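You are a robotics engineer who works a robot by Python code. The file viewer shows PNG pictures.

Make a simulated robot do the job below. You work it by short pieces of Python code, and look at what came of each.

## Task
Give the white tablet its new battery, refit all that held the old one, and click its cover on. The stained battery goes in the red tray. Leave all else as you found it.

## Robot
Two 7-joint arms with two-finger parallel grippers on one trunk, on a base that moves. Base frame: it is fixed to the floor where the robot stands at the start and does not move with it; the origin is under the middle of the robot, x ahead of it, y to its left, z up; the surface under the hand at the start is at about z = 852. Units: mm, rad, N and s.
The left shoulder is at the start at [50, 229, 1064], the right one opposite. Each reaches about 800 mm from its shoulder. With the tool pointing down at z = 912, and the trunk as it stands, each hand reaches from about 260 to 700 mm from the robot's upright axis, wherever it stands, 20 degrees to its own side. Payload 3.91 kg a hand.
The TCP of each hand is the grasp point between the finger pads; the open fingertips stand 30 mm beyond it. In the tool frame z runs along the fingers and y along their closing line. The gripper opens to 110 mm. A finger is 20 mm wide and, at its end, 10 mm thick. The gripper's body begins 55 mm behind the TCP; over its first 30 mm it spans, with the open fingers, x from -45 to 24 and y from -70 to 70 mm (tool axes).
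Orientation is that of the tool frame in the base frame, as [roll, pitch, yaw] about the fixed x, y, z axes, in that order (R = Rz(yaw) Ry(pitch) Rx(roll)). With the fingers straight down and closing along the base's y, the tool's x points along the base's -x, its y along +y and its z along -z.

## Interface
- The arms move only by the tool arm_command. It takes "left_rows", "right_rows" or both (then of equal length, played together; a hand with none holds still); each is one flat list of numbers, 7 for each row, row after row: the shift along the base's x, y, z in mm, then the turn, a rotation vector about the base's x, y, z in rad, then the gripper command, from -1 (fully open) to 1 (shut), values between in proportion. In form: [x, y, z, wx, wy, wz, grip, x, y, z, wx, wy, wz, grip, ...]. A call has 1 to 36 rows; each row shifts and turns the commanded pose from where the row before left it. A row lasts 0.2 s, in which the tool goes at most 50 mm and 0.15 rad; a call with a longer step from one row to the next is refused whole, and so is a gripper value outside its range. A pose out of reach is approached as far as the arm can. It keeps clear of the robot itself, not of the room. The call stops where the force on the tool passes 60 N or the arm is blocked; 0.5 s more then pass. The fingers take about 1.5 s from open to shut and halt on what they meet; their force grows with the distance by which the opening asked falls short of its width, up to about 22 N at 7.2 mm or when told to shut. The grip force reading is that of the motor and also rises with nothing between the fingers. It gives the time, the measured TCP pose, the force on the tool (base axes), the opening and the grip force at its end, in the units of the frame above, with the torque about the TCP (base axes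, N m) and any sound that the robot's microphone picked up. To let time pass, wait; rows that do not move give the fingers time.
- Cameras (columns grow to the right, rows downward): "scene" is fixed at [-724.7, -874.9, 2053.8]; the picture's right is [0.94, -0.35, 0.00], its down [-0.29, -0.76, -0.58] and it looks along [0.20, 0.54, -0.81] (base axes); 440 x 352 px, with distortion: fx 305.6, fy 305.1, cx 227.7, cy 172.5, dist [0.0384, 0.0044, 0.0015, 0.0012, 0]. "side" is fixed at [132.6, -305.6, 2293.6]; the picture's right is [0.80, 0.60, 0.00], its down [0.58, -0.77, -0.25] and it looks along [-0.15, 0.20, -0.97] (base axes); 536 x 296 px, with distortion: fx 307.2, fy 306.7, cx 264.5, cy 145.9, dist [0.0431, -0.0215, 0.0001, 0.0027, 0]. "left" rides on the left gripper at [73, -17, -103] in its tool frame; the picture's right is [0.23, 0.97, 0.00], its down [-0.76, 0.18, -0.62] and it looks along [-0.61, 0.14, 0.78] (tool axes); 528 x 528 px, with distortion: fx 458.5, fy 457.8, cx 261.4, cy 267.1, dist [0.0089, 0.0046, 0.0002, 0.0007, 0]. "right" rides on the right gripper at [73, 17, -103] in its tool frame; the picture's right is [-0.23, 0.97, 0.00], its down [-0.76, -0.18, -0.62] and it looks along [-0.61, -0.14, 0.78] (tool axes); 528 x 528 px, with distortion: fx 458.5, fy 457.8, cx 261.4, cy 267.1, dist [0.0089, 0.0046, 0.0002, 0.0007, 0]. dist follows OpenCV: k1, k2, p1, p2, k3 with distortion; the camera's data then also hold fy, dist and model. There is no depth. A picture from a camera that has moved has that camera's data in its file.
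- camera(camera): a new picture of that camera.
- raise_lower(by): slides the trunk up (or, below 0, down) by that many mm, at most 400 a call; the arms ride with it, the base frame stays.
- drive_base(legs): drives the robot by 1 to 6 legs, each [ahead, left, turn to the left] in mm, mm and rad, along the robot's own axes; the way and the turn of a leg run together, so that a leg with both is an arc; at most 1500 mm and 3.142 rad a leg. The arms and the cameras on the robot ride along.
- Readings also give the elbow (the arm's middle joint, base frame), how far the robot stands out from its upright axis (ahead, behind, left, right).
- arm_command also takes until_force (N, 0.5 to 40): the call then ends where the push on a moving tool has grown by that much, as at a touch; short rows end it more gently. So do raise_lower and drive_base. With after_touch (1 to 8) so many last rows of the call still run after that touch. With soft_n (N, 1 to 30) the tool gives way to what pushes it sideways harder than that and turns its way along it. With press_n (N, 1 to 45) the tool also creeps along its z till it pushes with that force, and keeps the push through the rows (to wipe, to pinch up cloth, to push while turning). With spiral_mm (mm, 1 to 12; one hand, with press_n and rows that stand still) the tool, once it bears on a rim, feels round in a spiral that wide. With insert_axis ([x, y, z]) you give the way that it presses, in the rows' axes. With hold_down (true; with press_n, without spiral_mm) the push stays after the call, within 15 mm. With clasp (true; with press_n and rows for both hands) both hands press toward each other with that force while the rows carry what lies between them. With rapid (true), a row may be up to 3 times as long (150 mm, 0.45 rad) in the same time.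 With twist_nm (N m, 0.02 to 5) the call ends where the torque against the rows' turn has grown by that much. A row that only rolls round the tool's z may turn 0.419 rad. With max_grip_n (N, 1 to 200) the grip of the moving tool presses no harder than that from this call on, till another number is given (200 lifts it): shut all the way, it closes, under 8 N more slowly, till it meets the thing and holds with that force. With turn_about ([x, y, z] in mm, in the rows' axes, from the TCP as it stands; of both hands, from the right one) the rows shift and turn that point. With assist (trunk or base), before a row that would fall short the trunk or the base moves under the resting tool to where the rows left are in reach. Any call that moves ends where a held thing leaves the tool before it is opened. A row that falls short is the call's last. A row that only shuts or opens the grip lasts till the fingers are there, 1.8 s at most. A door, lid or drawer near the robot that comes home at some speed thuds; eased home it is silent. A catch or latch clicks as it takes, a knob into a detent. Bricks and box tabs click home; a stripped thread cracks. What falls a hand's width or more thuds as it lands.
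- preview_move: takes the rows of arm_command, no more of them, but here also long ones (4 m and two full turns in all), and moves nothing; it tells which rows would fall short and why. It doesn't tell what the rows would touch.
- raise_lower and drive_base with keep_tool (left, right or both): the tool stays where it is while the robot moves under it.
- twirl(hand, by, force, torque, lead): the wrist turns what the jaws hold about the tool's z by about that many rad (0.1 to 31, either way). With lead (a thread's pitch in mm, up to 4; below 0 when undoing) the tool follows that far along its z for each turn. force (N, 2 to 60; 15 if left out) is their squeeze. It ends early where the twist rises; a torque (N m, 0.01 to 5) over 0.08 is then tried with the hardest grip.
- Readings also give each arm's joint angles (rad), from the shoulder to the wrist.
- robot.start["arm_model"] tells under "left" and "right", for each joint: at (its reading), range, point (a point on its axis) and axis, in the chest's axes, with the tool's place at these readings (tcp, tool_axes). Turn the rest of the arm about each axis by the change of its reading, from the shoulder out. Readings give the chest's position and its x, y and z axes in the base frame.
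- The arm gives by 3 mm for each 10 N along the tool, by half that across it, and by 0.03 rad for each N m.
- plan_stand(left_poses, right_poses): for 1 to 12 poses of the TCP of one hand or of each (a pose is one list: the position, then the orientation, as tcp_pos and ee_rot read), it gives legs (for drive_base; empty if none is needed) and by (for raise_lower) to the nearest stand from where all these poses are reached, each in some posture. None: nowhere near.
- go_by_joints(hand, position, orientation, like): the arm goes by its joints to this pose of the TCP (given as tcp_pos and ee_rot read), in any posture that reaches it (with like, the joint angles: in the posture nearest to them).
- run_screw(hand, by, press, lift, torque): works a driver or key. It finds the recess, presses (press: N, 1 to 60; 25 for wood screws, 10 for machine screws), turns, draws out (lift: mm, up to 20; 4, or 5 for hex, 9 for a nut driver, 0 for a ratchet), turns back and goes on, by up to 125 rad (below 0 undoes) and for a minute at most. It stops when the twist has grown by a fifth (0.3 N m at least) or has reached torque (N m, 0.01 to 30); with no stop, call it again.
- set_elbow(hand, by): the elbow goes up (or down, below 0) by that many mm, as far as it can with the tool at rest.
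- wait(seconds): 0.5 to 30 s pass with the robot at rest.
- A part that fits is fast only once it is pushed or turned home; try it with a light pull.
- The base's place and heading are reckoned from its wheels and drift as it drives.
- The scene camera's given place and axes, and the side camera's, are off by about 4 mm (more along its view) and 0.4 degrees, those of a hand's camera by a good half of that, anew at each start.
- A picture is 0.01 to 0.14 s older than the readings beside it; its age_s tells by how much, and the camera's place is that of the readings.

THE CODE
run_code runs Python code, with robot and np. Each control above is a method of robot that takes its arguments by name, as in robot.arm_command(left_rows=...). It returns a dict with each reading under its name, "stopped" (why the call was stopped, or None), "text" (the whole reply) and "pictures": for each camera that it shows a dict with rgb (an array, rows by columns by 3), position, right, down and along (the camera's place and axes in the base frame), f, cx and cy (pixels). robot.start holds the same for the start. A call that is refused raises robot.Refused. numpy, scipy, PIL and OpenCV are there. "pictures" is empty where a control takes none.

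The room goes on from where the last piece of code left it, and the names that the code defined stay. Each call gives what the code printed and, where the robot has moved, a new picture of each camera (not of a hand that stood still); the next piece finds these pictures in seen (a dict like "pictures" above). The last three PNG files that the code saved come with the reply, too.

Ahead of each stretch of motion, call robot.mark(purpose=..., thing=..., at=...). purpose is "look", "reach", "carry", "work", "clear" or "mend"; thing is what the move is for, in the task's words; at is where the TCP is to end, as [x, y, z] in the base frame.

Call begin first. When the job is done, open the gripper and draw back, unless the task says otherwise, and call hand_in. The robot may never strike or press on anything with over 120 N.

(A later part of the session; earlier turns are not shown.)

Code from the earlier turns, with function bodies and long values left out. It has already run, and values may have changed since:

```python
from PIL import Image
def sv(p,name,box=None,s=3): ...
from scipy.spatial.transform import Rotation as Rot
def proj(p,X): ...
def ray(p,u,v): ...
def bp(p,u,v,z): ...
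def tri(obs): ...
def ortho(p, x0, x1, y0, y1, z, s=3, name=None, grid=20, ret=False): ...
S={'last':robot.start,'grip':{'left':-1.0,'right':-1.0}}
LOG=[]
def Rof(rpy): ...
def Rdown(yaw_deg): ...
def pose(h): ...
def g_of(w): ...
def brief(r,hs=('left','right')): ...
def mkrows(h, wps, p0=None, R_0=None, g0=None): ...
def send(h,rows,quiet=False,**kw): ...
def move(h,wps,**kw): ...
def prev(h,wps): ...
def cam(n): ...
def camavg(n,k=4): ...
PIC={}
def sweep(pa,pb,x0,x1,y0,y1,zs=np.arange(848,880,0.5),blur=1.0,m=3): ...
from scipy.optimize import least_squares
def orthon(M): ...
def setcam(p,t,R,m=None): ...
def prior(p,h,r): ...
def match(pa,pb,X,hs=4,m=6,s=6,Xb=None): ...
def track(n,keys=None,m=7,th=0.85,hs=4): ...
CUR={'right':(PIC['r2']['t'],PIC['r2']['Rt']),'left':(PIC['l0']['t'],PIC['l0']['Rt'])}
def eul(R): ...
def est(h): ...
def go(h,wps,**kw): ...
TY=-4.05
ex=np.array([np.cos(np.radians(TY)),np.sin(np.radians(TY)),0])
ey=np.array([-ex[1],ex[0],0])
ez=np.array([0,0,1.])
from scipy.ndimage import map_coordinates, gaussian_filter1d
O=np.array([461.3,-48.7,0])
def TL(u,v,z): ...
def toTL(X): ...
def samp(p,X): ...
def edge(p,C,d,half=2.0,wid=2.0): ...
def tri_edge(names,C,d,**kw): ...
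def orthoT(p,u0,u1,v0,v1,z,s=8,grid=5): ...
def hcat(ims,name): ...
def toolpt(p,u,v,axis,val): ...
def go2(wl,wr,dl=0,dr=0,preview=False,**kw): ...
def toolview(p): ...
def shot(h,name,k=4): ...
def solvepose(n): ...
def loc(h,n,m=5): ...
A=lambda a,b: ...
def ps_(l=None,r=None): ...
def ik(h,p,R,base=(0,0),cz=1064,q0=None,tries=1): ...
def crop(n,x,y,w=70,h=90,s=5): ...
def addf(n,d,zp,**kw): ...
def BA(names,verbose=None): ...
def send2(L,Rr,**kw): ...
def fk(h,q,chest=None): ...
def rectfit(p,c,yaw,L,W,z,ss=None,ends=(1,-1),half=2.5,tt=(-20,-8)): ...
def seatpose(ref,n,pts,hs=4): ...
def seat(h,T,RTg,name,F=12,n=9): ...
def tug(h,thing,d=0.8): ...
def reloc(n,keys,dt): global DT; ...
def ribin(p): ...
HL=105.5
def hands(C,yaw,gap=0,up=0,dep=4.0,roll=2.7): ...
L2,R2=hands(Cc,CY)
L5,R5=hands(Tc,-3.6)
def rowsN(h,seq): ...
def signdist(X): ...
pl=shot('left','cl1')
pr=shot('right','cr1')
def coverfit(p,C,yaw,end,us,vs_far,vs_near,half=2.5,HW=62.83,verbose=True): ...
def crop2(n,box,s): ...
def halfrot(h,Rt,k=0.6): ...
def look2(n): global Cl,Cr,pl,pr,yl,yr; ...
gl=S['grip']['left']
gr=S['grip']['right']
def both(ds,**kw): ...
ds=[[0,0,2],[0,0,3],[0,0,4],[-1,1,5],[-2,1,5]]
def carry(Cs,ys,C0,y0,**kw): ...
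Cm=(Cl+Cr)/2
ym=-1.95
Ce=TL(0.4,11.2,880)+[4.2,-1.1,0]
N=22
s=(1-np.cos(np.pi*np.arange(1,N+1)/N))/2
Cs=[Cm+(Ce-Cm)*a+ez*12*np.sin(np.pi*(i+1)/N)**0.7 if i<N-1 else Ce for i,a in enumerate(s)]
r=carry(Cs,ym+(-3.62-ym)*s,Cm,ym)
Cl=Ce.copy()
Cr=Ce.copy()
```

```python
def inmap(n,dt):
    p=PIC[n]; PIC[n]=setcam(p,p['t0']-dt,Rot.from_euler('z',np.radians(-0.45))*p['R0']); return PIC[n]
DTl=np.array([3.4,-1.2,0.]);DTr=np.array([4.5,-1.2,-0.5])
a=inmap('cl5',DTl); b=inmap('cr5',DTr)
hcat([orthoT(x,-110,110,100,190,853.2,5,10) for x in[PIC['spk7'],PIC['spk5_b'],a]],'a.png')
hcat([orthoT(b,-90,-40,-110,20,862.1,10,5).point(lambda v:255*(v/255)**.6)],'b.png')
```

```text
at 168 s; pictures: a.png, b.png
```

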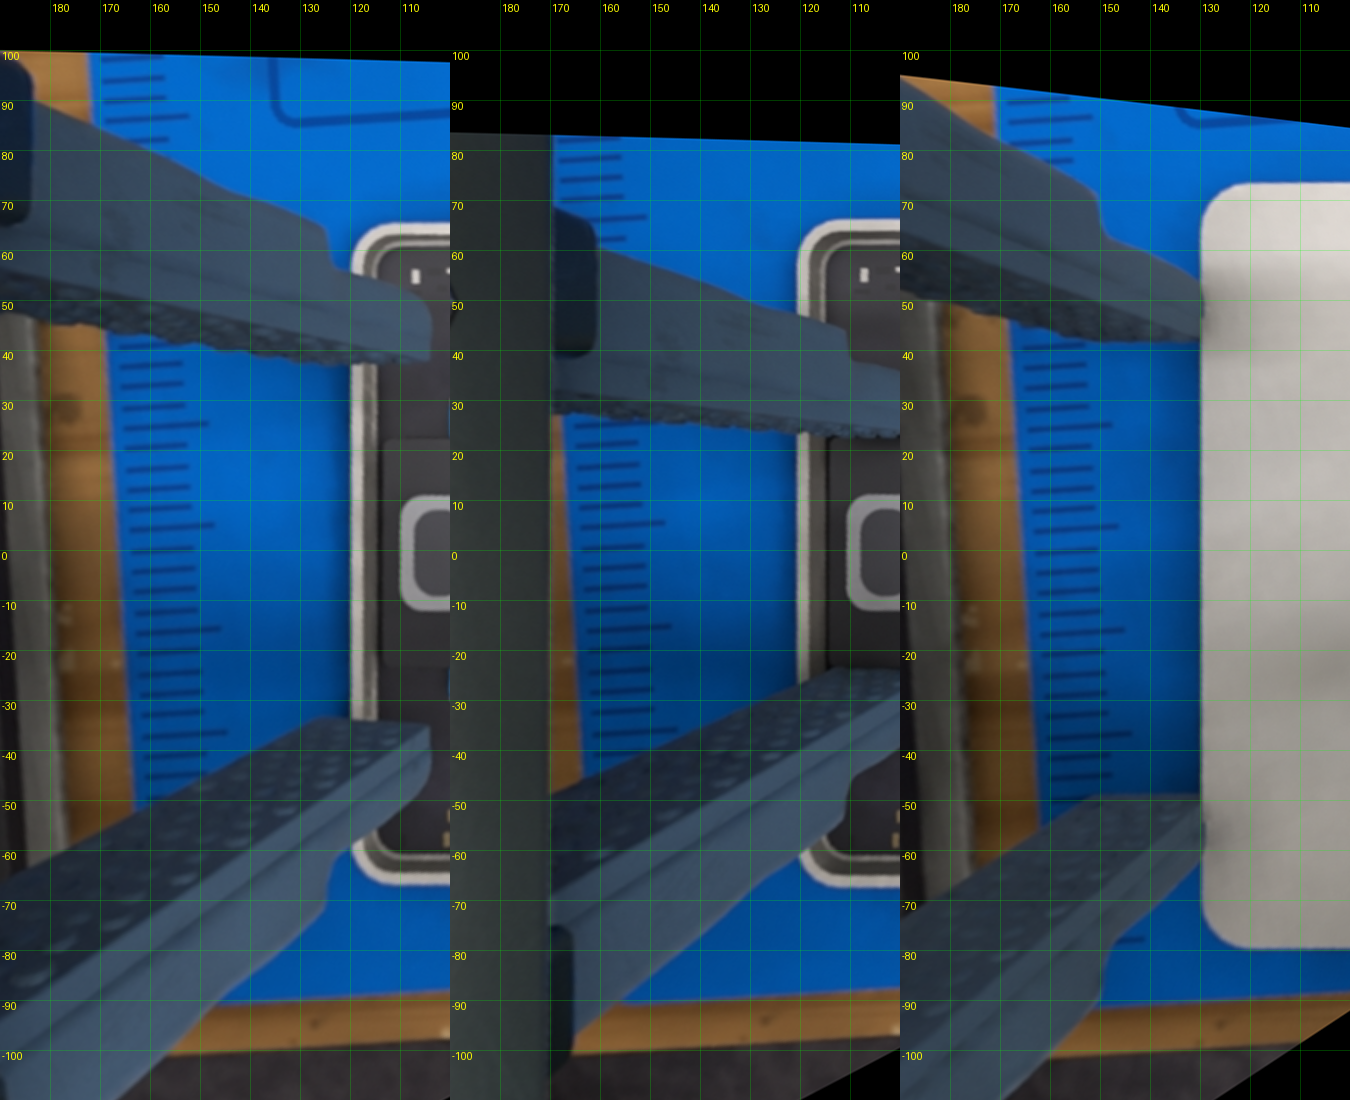

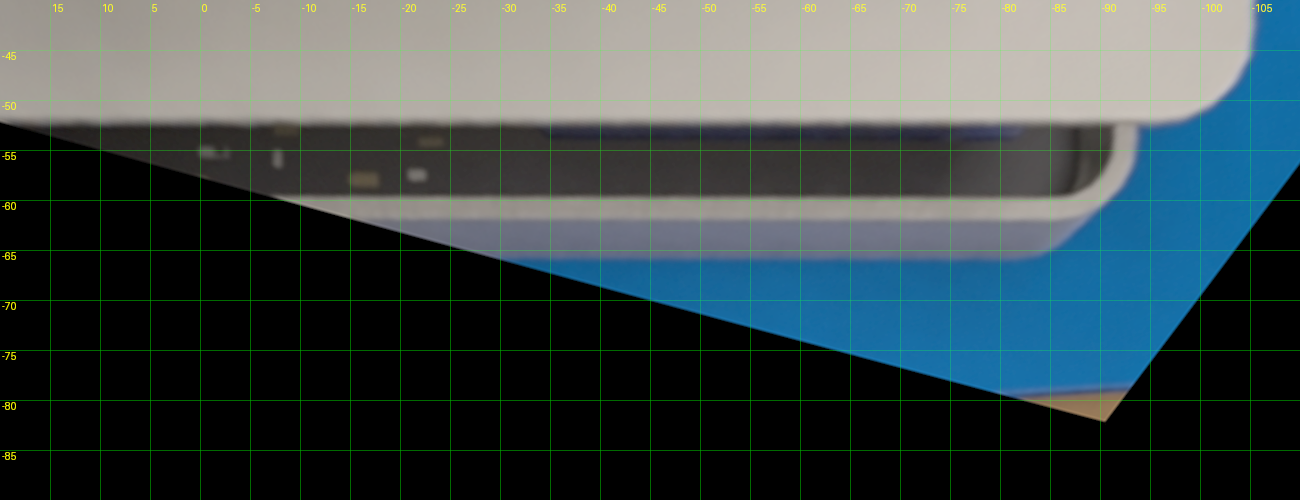

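```python
addf('spk7',dict(m1=(25.3,151,853.2),m2=(5,150,853.2),m3=(-15.8,148.5,853.2),m4=(-36.3,149,853.2),m5=(86.5,155,853.2),m6=(15,166,853.2),m7=(-25,164,853.2)),853.2)
addf('spk7',dict(m8=(86,132,853.2)),853.2,hs=2)
MK=['m%d'%i for i in range(1,9)]
def coverfit(p,C,yaw,end,us,vs_far,vs_near,half=2.5,HW=62.83,dzn=0,verbose=False):
    C=np.array(C,float)
    for it in range(2):
        Q=Rot.from_euler('z',np.radians(yaw)); a=Q.apply([1,0,0]);b=Q.apply([0,1,0]); obs=[]
        for u in us: obs.append((1,end*HL,0,edge(p,C+u*a+end*HL*b,b,half)))
        for v in vs_far: obs.append((0,HW,0,edge(p,C+HW*a+v*b,a,half)))
        for v in vs_near: obs.append((0,-HW,dzn,edge(p,C-HW*a+v*b-dzn*ez,a,half)))
        def res(x):
            Qi=Rot.from_euler('z',-np.radians(x[3])); o=[]
            for ax,val,dz,E in obs:
                d=E-p['position']; P_=p['position']+d*(x[2]-dz-p['position'][2])/d[2]; o.append(Qi.apply(P_-x[:3])[ax]-val)
            return o
        s=least_squares(res,list(C)+[yaw]); C=s.x[:3]; yaw=s.x[3]; half=min(half,1.2)
    if verbose: print(np.round(s.fun,2))
    return C,yaw
def align(n,ztop):
    nl,nr='cl'+n,'cr'+n; inmap(nl,DTl); track(nl,MK,m=1.9,th=.7); s=solvepose(nl); track(nl,MK,m=1.2,th=.7); s=solvepose(nl); a=PIC[nl]
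    C,y=coverfit(a,TL(0.4,11.2,ztop),TY,1,[-25,-12,0,12,25],[93,88,84],[90,84,78,70])
    EL=toTL(C+Rot.from_euler('z',np.radians(y)).apply([0,HL,0]))-[0.4,116.7,0]; print('left end off',np.round(EL,2),'yaw',round(y-TY,2),s,np.round(a['t0']-a['t'],2))
    b=inmap(nr,DTr)
    vs=[-80,-65,-50,-35,-22]; uo=[toTL(edge(b,TL(-62.3,v,862.1),ex,1.1))[0] for v in vs]; print('rim outer',uo)
    C,y=coverfit(b,TL(0.4,11.2,ztop),TY,-1,[-50,-40,0,25,48],[-90,-60,-30,-10],[-80,-60,-40,-20],dzn=1.4,half=1.5)
    dd=-(ex+ey)/np.sqrt(2); cn=toTL(edge(b,TL(-59.6,-91.3,862.1),dd,1.2,0.5)); 
    ER=toTL(C+Rot.from_euler('z',np.radians(y)).apply([0,-HL,0]))-[0.4,-94.3,0]; print('right end (raw)',np.round(ER,2),'yaw',round(y-TY,2),'corner',cn,'end',toTL(edge(b,TL(-54,-94,862.1),ey,1.2,0.4)))
    return EL,ER
print('ref corner',toTL(edge(PIC['rb8'],TL(-59.6,-91.3,862.1),-(ex+ey)/np.sqrt(2),1.2,0.5)),toTL(edge(PIC['r1'],TL(-59.6,-91.3,862.1),-(ex+ey)/np.sqrt(2),1.2,0.5)),toTL(edge(PIC['r1'],TL(-54,-94,862.1),ey,1.2,0.4)))
EL,ER=align('5',880)
```

```text
ref corner [-59.99 -91.69 862.1 ] [-60.06 -91.76 862.1 ] [-54.   -94.15 862.1 ]
left end off [ -0.12  -0.28 880.56] yaw 0.07 (7, 7, 0.09) [ 3.12 -1.91 -0.11]
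rim outer [np.float64(-62.0), np.float64(-61.95), np.float64(-61.95), np.float64(-61.9), np.float64(-61.9)]
right end (raw) [  1.51  -0.18 880.13] yaw -0.04 corner [-59.56 -91.26 862.1 ] end [-54.  -93.7 862.1]
at 168 s; pictures: none, as the robot has not moved
```

```python
robot.mark(purpose='carry',thing='cover',at=list(R5[0]))
both([[0.05,0.1,-3]]*3+[[0,0,-1.5]])
pl=shot('left','cl6'); pr=shot('right','cr6')
EL,ER=align('6',870)
orthoT(PIC['cr6'],-75,-35,-110,10,862.1,11,5).point(lambda v:255*(v/255)**.7).save('a.png')
crop2('cr6',(20,20,200,160),7).save('b.png')
```

```text
left pos [473.4, 76.7, 896.2] rot(deg) [-0.15 -0.97 86.49] F [1.5, 9.1, -0.8] T [0.19, -0.04, -0.07] w 74.1 gf 0.2
right pos [440.9, -87.6, 899.0] rot(deg) [  2.27 -14.55  -4.33] F [-0.2, -9.7, 0.8] T [-0.12, 0.04, 0.02] w 109.8 gf 0.7
t 169.3 stopped None ["left joints allow a turn about the tool's z of: [2.793, -3.142]", "right joints allow a turn about the tool's z of: [4.014, -1.92]"]
left end off [  0.09  -0.29 870.49] yaw 0.13 (6, 6, 0.12) [ 3.46 -1.09 -0.98]
rim outer [np.float64(-62.45), np.float64(-62.45), np.float64(-62.45), np.float64(-62.4), np.float64(-62.45)]
right end (raw) [  1.    -0.23 870.13] yaw -0.05 corner [-59.81 -91.51 862.1 ] end [-54.  -95.  862.1]
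at 169 s; pictures: scene, right, left, side, a.png, b.png
```

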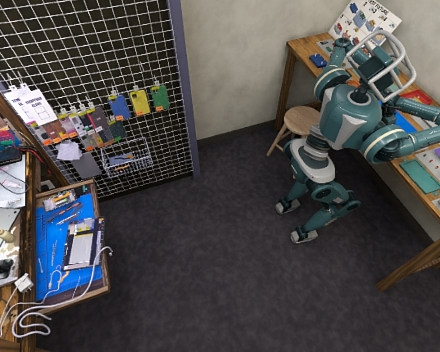

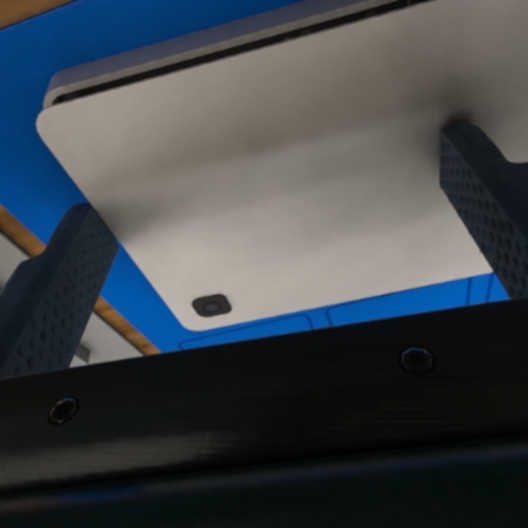

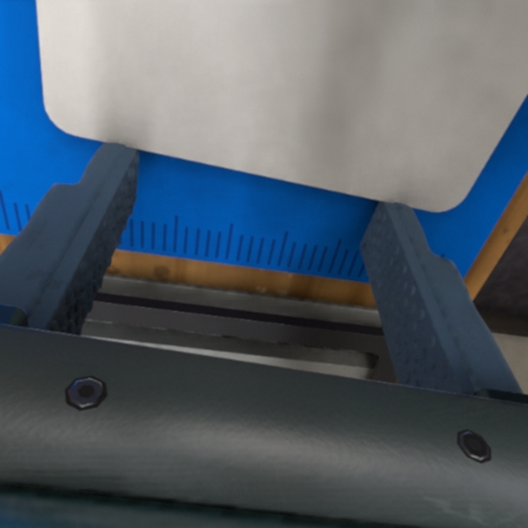

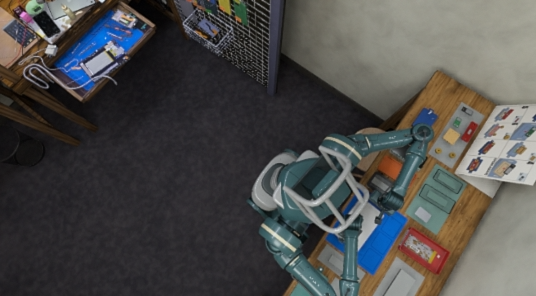

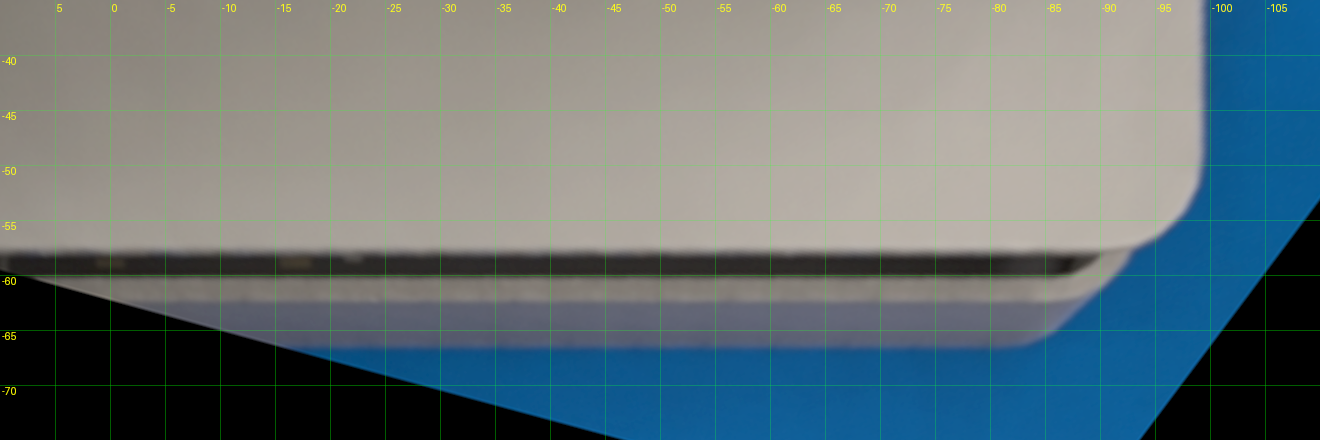

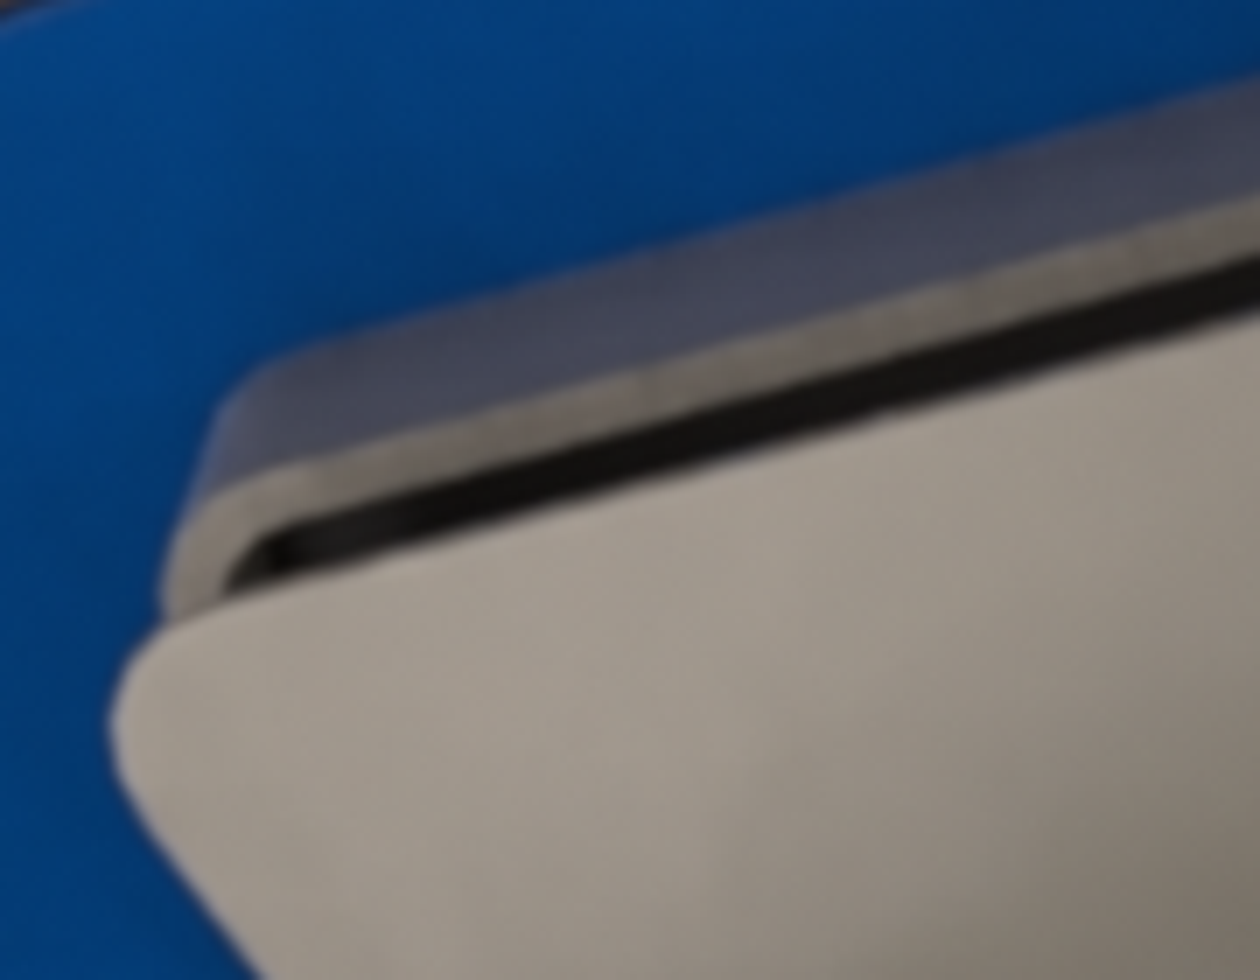

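```python
robot.mark(purpose='carry',thing='cover',at=list(R5[0]))
ds=[[-0.15,0.35,-1]]+[[0,0,-1]]*7
try: r=both(ds,until_force=3)
except robot.Refused as e:
    print(e); r=both(ds[:7])
pl=shot('left','cl7'); pr=shot('right','cr7')
EL,ER=align('7',pl['t'][2]-25.3)
orthoT(PIC['cr7'],-75,-35,-110,10,862.1,11,5).point(lambda v:255*(v/255)**.7).save('a.png')
crop2('cr7',(20,20,200,160),7).save('b.png')
```

```text
left pos [472.9, 77.0, 891.5] rot(deg) [-0.15 -0.97 86.38] F [-0.4, 1.1, 0.1] T [0.03, -0.02, -0.05] w 74.1 gf 0.3
right pos [440.7, -88.0, 894.4] rot(deg) [  2.15 -14.67  -4.33] F [0.5, -2.0, 0.4] T [-0.03, 0.03, -0.02] w 109.8 gf 0.1
t 171.1 stopped stopped in row 7 (right hand): the force on the tool changed by as much as was asked; the commanded pose now lies on the row's line, as far along as the tool got ["left joints allow a turn about the tool's z of: [2.793, -3.142]", "right joints allow a turn about the tool's z of: [4.014, -1.92]", "stopped in row 7 (right hand): the force on the tool changed by as much as was asked; the commanded pose now lies on the row's line, as far along as the tool got"]
left end off [ -0.32   0.08 864.56] yaw 0.16 (6, 6, 0.15) [ 3.52 -1.07 -0.36]
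rim outer [np.float64(-61.6), np.float64(-61.55), np.float64(-61.5), np.float64(-61.5), np.float64(-61.5)]
right end (raw) [  0.85   0.12 863.55] yaw -0.15 corner [-59.92 -91.62 862.1 ] end [-54.  -94.8 862.1]
at 171 s; pictures: scene, right, left, side, a.png, b.png
```

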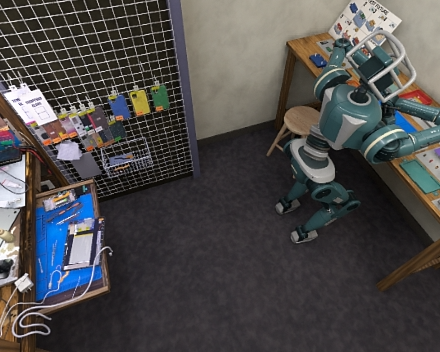

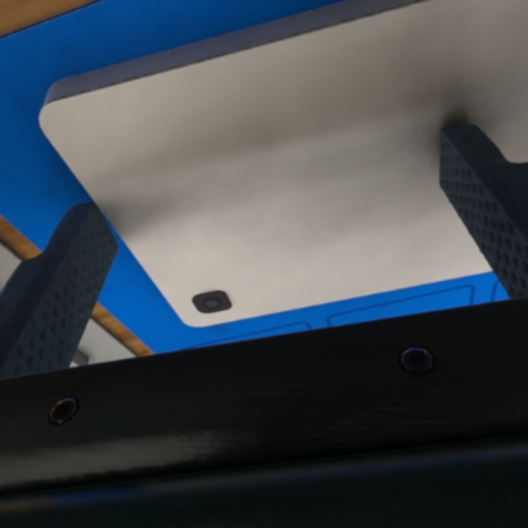

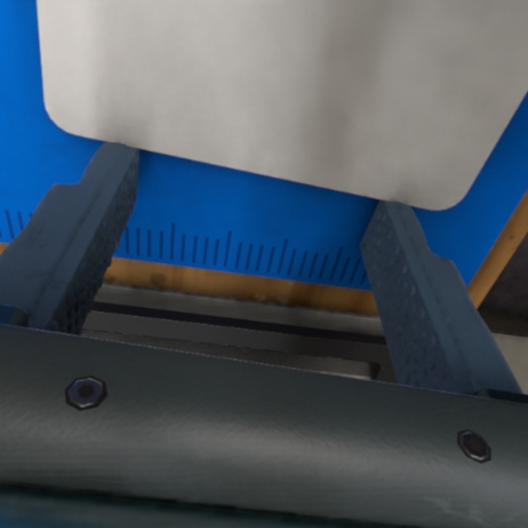

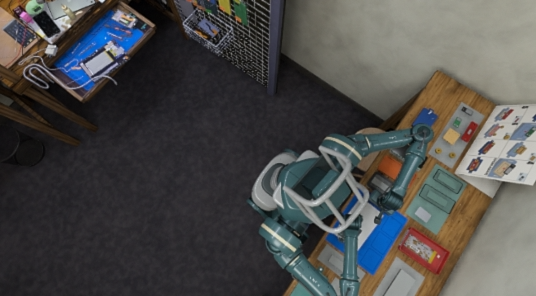

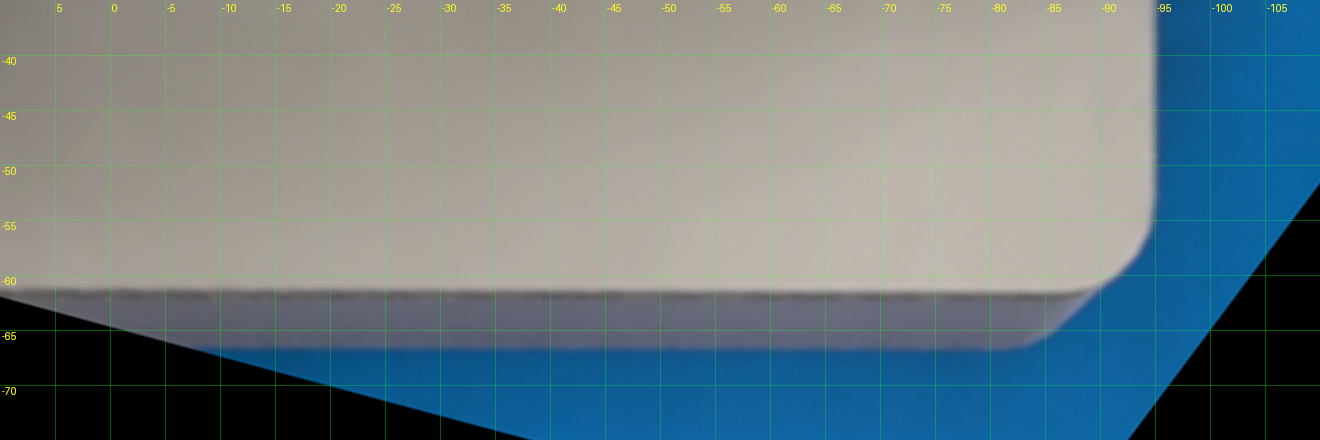

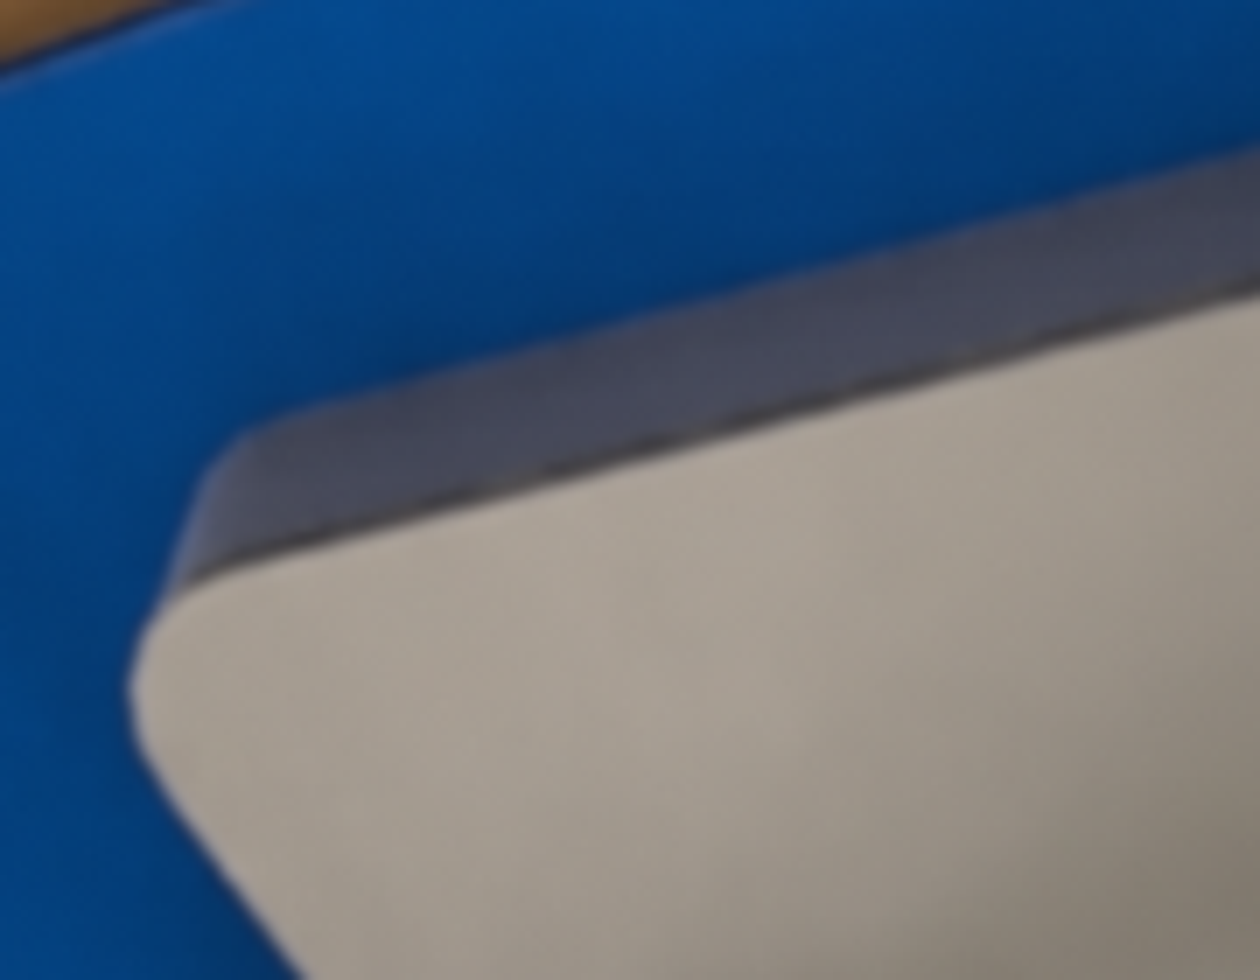

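```python
CUR['left']=(PIC['cl7']['t'],PIC['cl7']['Rt']);CUR['right']=(PIC['cr7']['t'],PIC['cr7']['Rt'])
tl=CUR['left'][0];tr=CUR['right'][0]
PLp=TL(0.4,101,898.5);PRp=TL(0.4,-77,899)
robot.mark(purpose='clear',thing='cover',at=list(tr-4*ey+9*ez))
go2([(tl+3*ey,None,None,1.5),(tl+4*ey+12*ez,None,None,4)],[(tr-3*ey,None,None,1.5),(tr-5*ey+11*ez,None,None,4)])
robot.mark(purpose='work',thing='cover',at=list(PRp+DTr-6*ez))
go2([(PLp+DTl+3*ez,Rdown(86.4),84,5),(PLp+DTl,None,None,3)],[(PRp+DTr+4*ez,Rdown(-3.6),0,6),(PRp+DTr,None,None,2)],dl=3)
pl=shot('left','cl8'); pr=shot('right','cr8')
gl=S['grip']['left'];gr=1
r=send2([[0,0,-1.2,0,0,0,gl]]*10,[[0,0,-1.2,0,0,0,gr]]*10,until_force=16)
pl=shot('left','cl9'); pr=shot('right','cr9'); print(pl['t'],pr['t'])
sv(pr,'a.png',(0,0,528,380),2.2); sv(pl,'b.png',(0,0,528,380),2.2)
```

```text
left pos [472.7, 79.8, 903.7] rot(deg) [-0.09 -0.74 86.49] F [-0.3, 0.6, 0.0] T [0.05, 0.01, 0.0] w 74.0 gf 0.0
right pos [441.1, -91.4, 906.4] rot(deg) [  2.04 -14.73  -4.45] F [0.9, -0.3, 0.6] T [-0.03, -0.01, 0.0] w 109.8 gf 0.0
t 172.5 stopped None ["left joints allow a turn about the tool's z of: [2.793, -3.142]", "right joints allow a turn about the tool's z of: [4.014, -1.92]"]
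left pos [472.3, 51.6, 898.5] rot(deg) [-0.03 -0.29 86.44] F [-0.3, -0.1, 0.7] T [0.04, 0.0, 0.01] w 82.4 gf 0.1
right pos [461.8, -127.3, 898.4] rot(deg) [-0.09  0.   -3.64] F [-0.2, -0.4, -1.1] T [-0.01, -0.03, 0.0] w 0.1 gf 17.3
t 174.8 stopped None ["left joints allow a turn about the tool's z of: [2.793, -3.142]", "right joints allow a turn about the tool's z of: [4.363, -1.571]"]
left pos [472.4, 52.5, 893.0] rot(deg) [-0.03 -0.29 86.44] F [-1.8, 0.7, 2.6] T [0.01, -0.08, 0.04] w 84.5 gf 0.1
right pos [461.8, -126.8, 892.7] rot(deg) [-0.09 -0.11 -3.64] F [-0.9, 0.2, 3.2] T [0.03, 0.01, 0.01] w 0.1 gf 17.1
t 177.6 stopped stopped in row 10 (left hand): the force on the tool changed by as much as was asked; the commanded pose now lies on the row's line, as far along as the tool got ["left joints allow a turn about the tool's z of: [2.793, -3.142]", "right joints allow a turn about the tool's z of: [4.363, -1.571]", 'heard: snap', "stopped in row 10 (left hand): the force on the tool changed by as much as was asked; the commanded pose now lies on the row's line, as far along as the tool got"]
[472.53171392  51.59833196 892.19144711] [ 461.47990456 -127.16457082  892.53374683]
at 178 s; pictures: scene, right, left, side, a.png, b.png
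```

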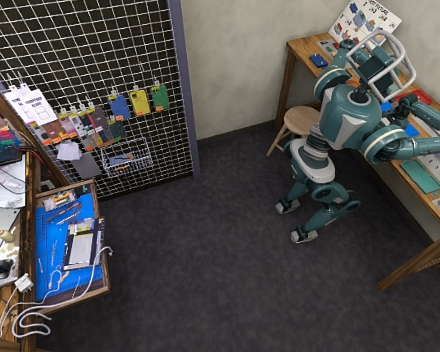

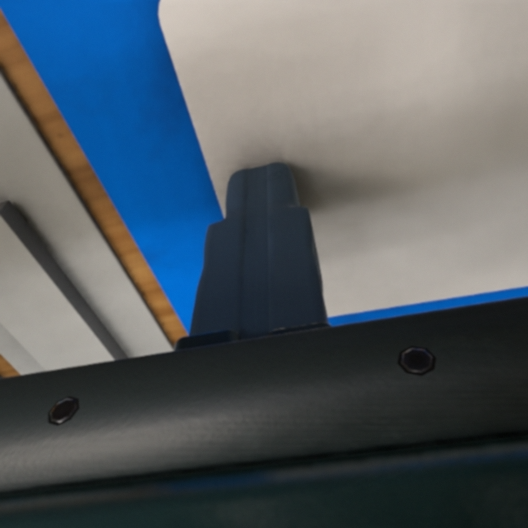

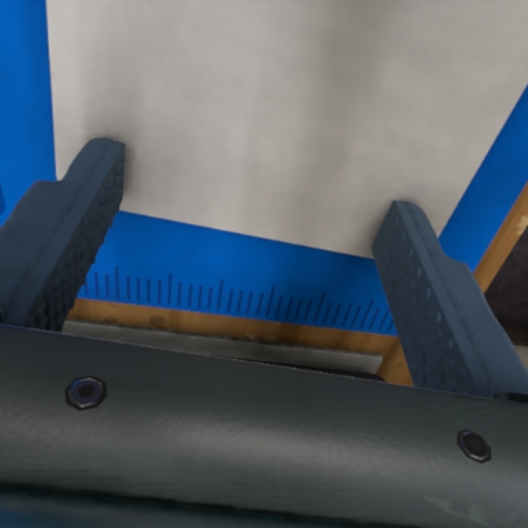

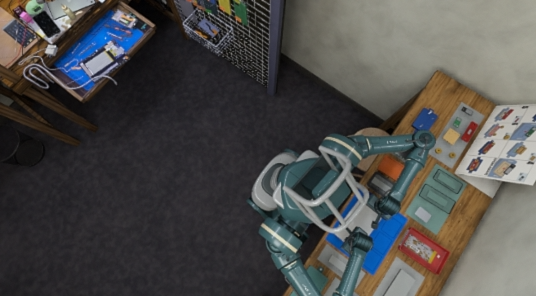

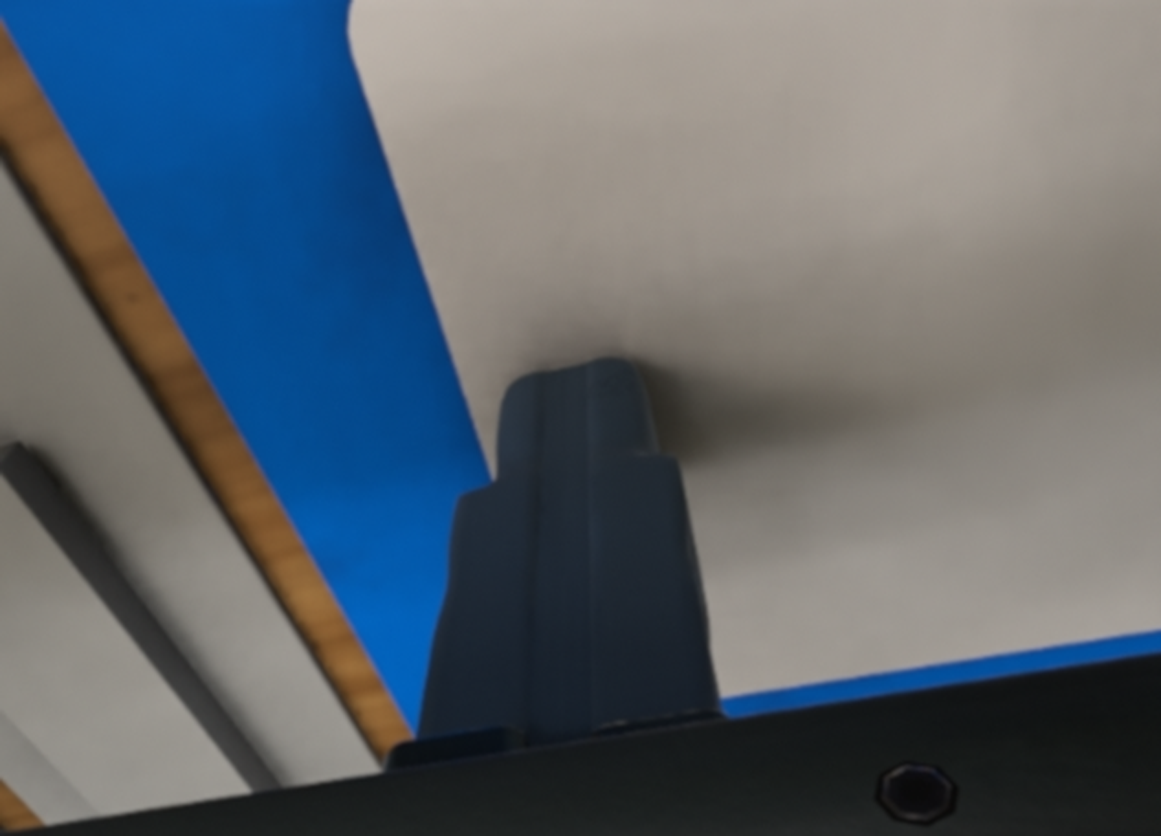

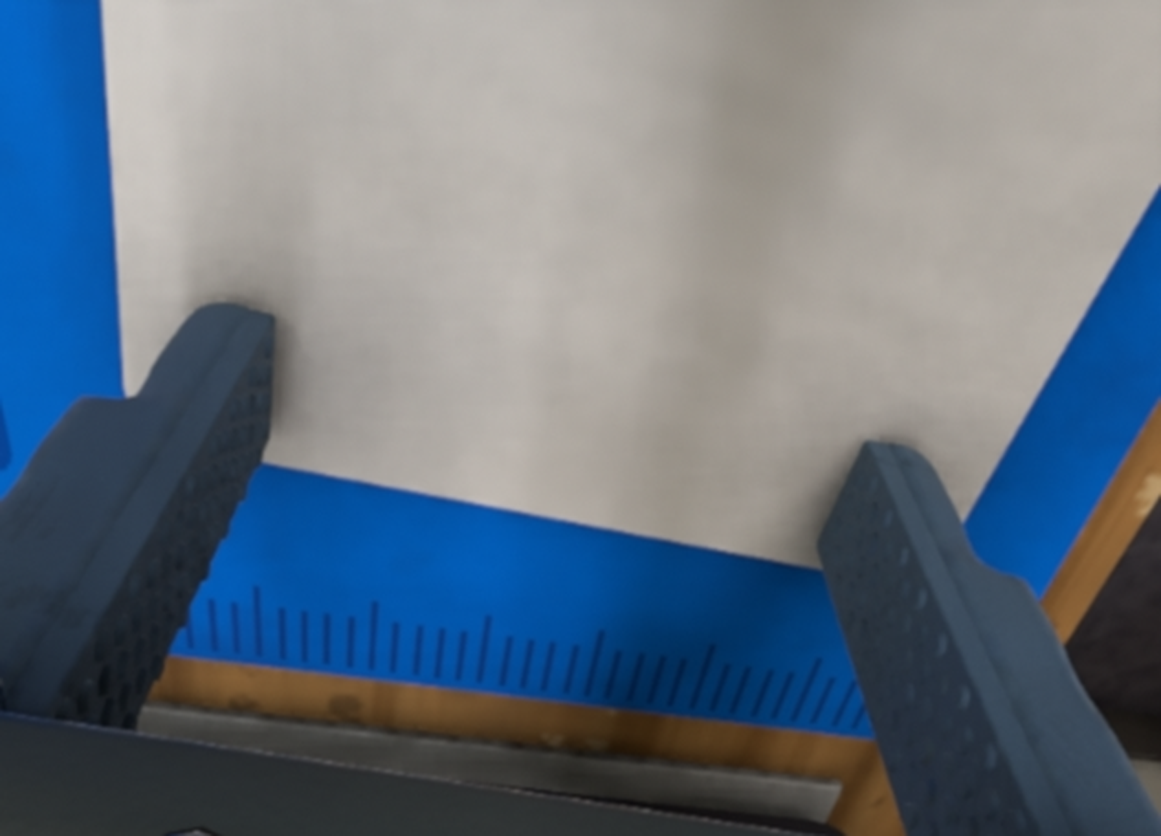

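```python
print([l for l in r['text'].split('\n') if 'heard' in l], r.get('heard'))
for n in['cl8','cl9']:
    inmap(n,DTl); track(n,MK,m=1.9,th=.7); s=solvepose(n); a=PIC[n]
    C,y=coverfit(a,TL(0.4,11.2,864),TY,1,[-25,-12,0,12,25],[85,75,65],[85,75,65,55]); print(n,toTL(a['t']),toTL(C+Rot.from_euler('z',np.radians(y)).apply([0,HL,0])),round(y-TY,2),s)
CUR['right']=est('right');CUR['left']=est('left'); tl=CUR['left'][0];tr=CUR['right'][0]
Rout=TL(-32,-78,918)+DTr
robot.mark(purpose='clear',thing='cover',at=list(Rout))
go2([(tl+10*ez,None,None,5),(tl+[2,18,34],None,110,5)],[(tr+10*ez,None,None,5),(Rout,Rot.from_euler('y',np.radians(-12))*Rdown(-3.6),110,5)])
pl=shot('left','cl10'); pr=shot('right','cr10')
n='cl10'; inmap(n,DTl); track(n,MK,m=1.9,th=.7); s=solvepose(n); a=PIC[n]
C,y=coverfit(a,TL(0.4,11.2,864),TY,1,[-25,-12,0,12,25],[93,88,84],[90,84,78,70]); print(n,toTL(a['t']),toTL(C+Rot.from_euler('z',np.radians(y)).apply([0,HL,0])),round(y-TY,2),s)
b=inmap('cr10',DTr)
def wall(p):
    # view of the near wall, referred to its own foot on the mat
    u0=np.mean([toTL(edge(p,TL(-62.4,v,853.2),ex,1.5))[0] for v in(-80,-70,-60)]); vs=np.arange(0,-100,-0.08); zs=np.arange(868,849,-0.08)
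    X=O+u0*ex+vs[None,:,None]*ey+zs[:,None,None]*ez; im=samp(p,X.reshape(-1,3)).reshape(len(zs),len(vs),3)
    tops=[round(zs[np.argmin(gaussian_filter1d(im[:120,(vs<v+5)&(vs>v-5),0].mean(1),4,order=1,mode='nearest'))],2) for v in(-80,-65,-50,-35)]; print(round(u0,2),tops)
    return Image.fromarray(np.clip(255*(np.clip(im,0,255)/255)**.7,0,255).astype(np.uint8))
w1,w2=wall(PIC['cr7']),wall(b); o=Image.new('RGB',(w1.width,2*w1.height)); o.paste(w1,(0,0));o.paste(w2,(0,w1.height));o.save('a.png')
sv(pr,'b.png',(0,0,528,350),2.4)
```

```text
['heard: snap'] snap
cl8 [  0.58 102.71 898.74] [  0.06 117.28 864.27] 0.0 (7, 7, 0.12)
cl9 [  0.46 102.2  892.58] [  0.25 116.86 863.31] -0.12 (6, 6, 0.16)
left pos [475.6, 69.8, 926.5] rot(deg) [ 0.15  0.11 86.32] F [0.6, 0.3, -0.2] T [0.0, 0.0, 0.0] w 109.8 gf 0.0
right pos [429.3, -123.2, 918.2] rot(deg) [  1.01 -11.92  -3.82] F [-0.3, 0.4, -0.6] T [-0.01, 0.02, -0.01] w 110.2 gf 0.0
t 180.1 stopped None ["left joints allow a turn about the tool's z of: [2.793, -3.142]", "right joints allow a turn about the tool's z of: [4.014, -1.92]"]
cl10 [  2.38 120.34 926.5 ] [  0.43 116.77 863.17] 0.16 (6, 7, 0.16)
-62.57 [np.float64(864.08), np.float64(864.16), np.float64(864.32), np.float64(864.4)]
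-61.4 [np.float64(863.68), np.float64(863.84), np.float64(863.92), np.float64(864.0)]
at 180 s; pictures: scene, right, left, side, a.png, b.png
```

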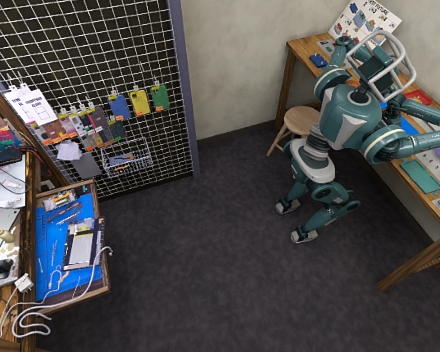

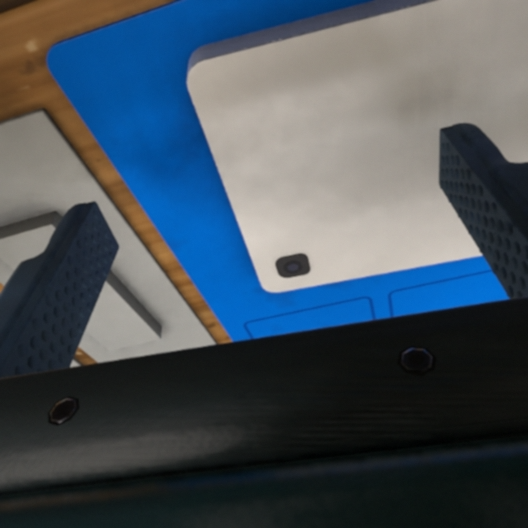

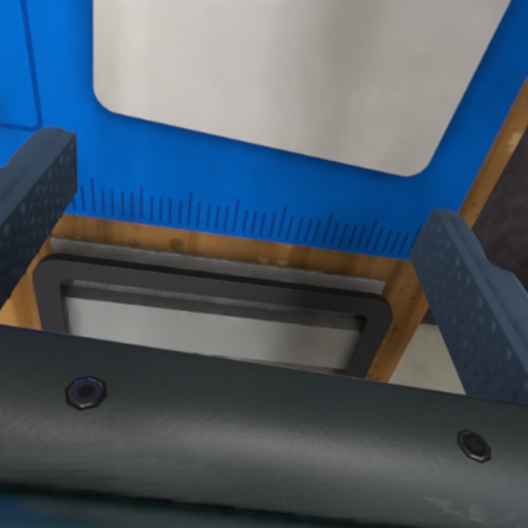

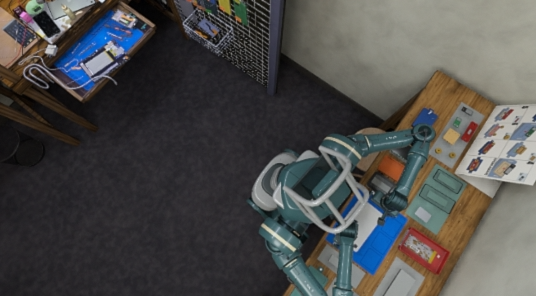

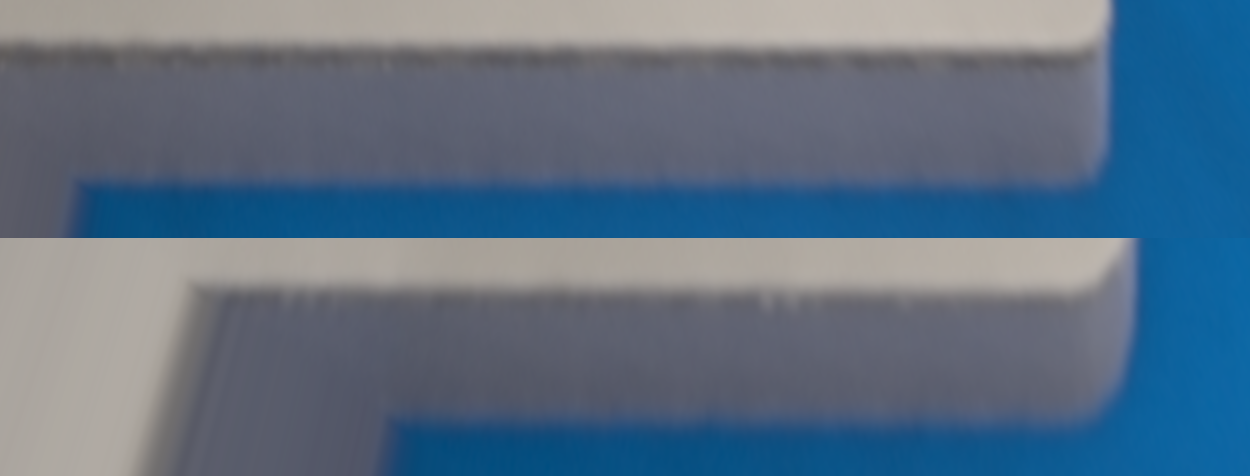

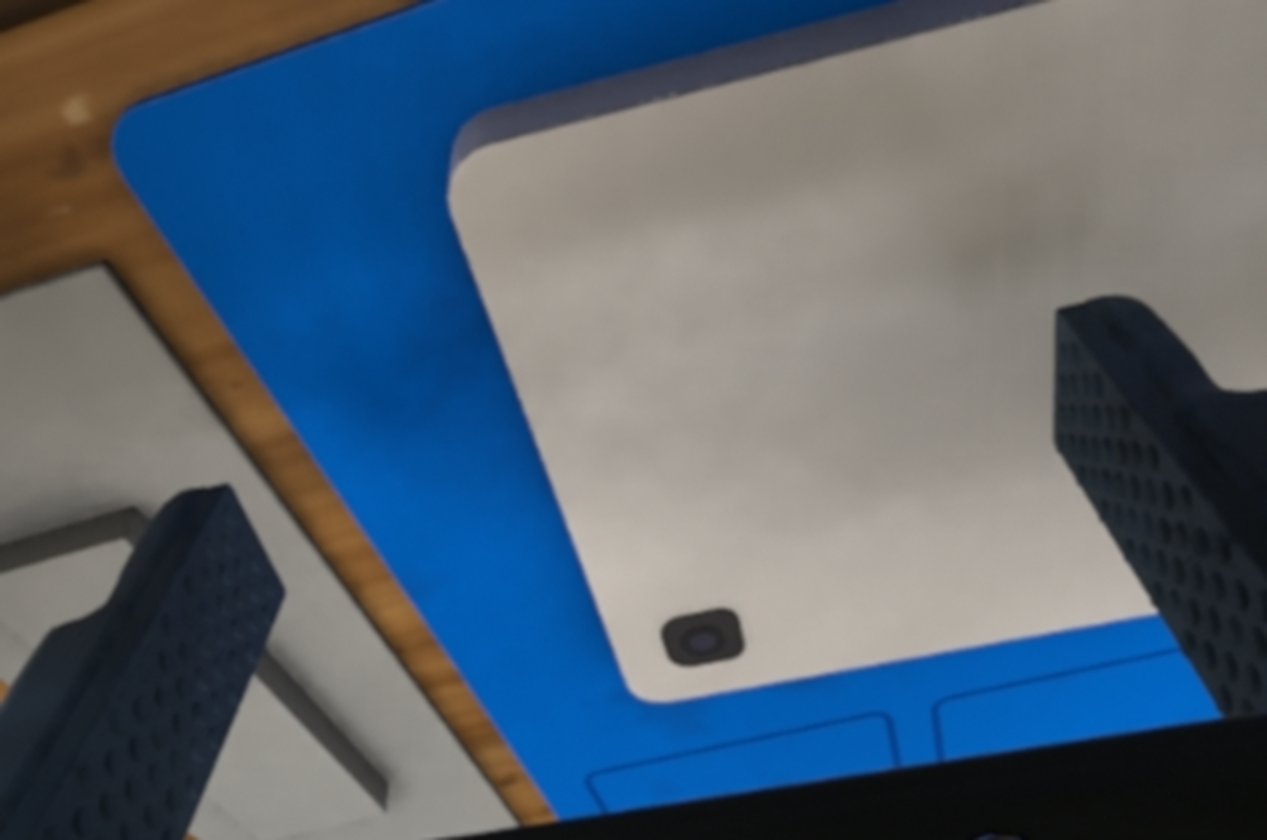

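```python
CUR['right']=est('right');CUR['left']=est('left')
wl=[([500,190,1000],None,110,20)];wr=[([470,-270,1000],Rdown(-4),110,22)]
go2(wl,wr,preview=True)
robot.mark(purpose='clear',thing='white tablet',at=[470,-270,1000])
go2(wl,wr)
ps=camavg('side',8); pc=camavg('scene',8)
hcat([ortho(x,340,880,-330,430,858,0.95,None,0) for x in[PIC['side0'],ps]],'a.png')
sv(ps,'b.png',(300,160,480,296),7); sv(pc,'c.png',(330,40,440,200),6)
print([(x['clock'],x['heard']) for x in LOG if x.get('heard')])
```

```text
8 every row is in reach
left pos [500.4, 189.9, 999.9] rot(deg) [ 0.15  0.17 86.32] F [0.0, 0.5, -0.8] T [0.0, 0.02, 0.0] w 109.8 gf 0.0
right pos [468.5, -269.9, 999.4] rot(deg) [-0.09  0.17 -3.82] F [-0.3, 0.7, 0.4] T [-0.01, -0.01, 0.0] w 110.2 gf 0.1
t 182.2 stopped None ["left joints allow a turn about the tool's z of: [2.443, -3.665]", "right joints allow a turn about the tool's z of: [5.061, -1.396]"]
[(12.0, 'pop'), (29.7, 'pop'), (51.8, 'pop'), (71.0, 'pop'), (98.0, 'snap'), (115.8, 'snap'), (132.9, 'snap'), (148.4, 'snap'), (177.6, 'snap')]
at 182 s; pictures: scene, right, left, side, a.png, b.png, c.png
```

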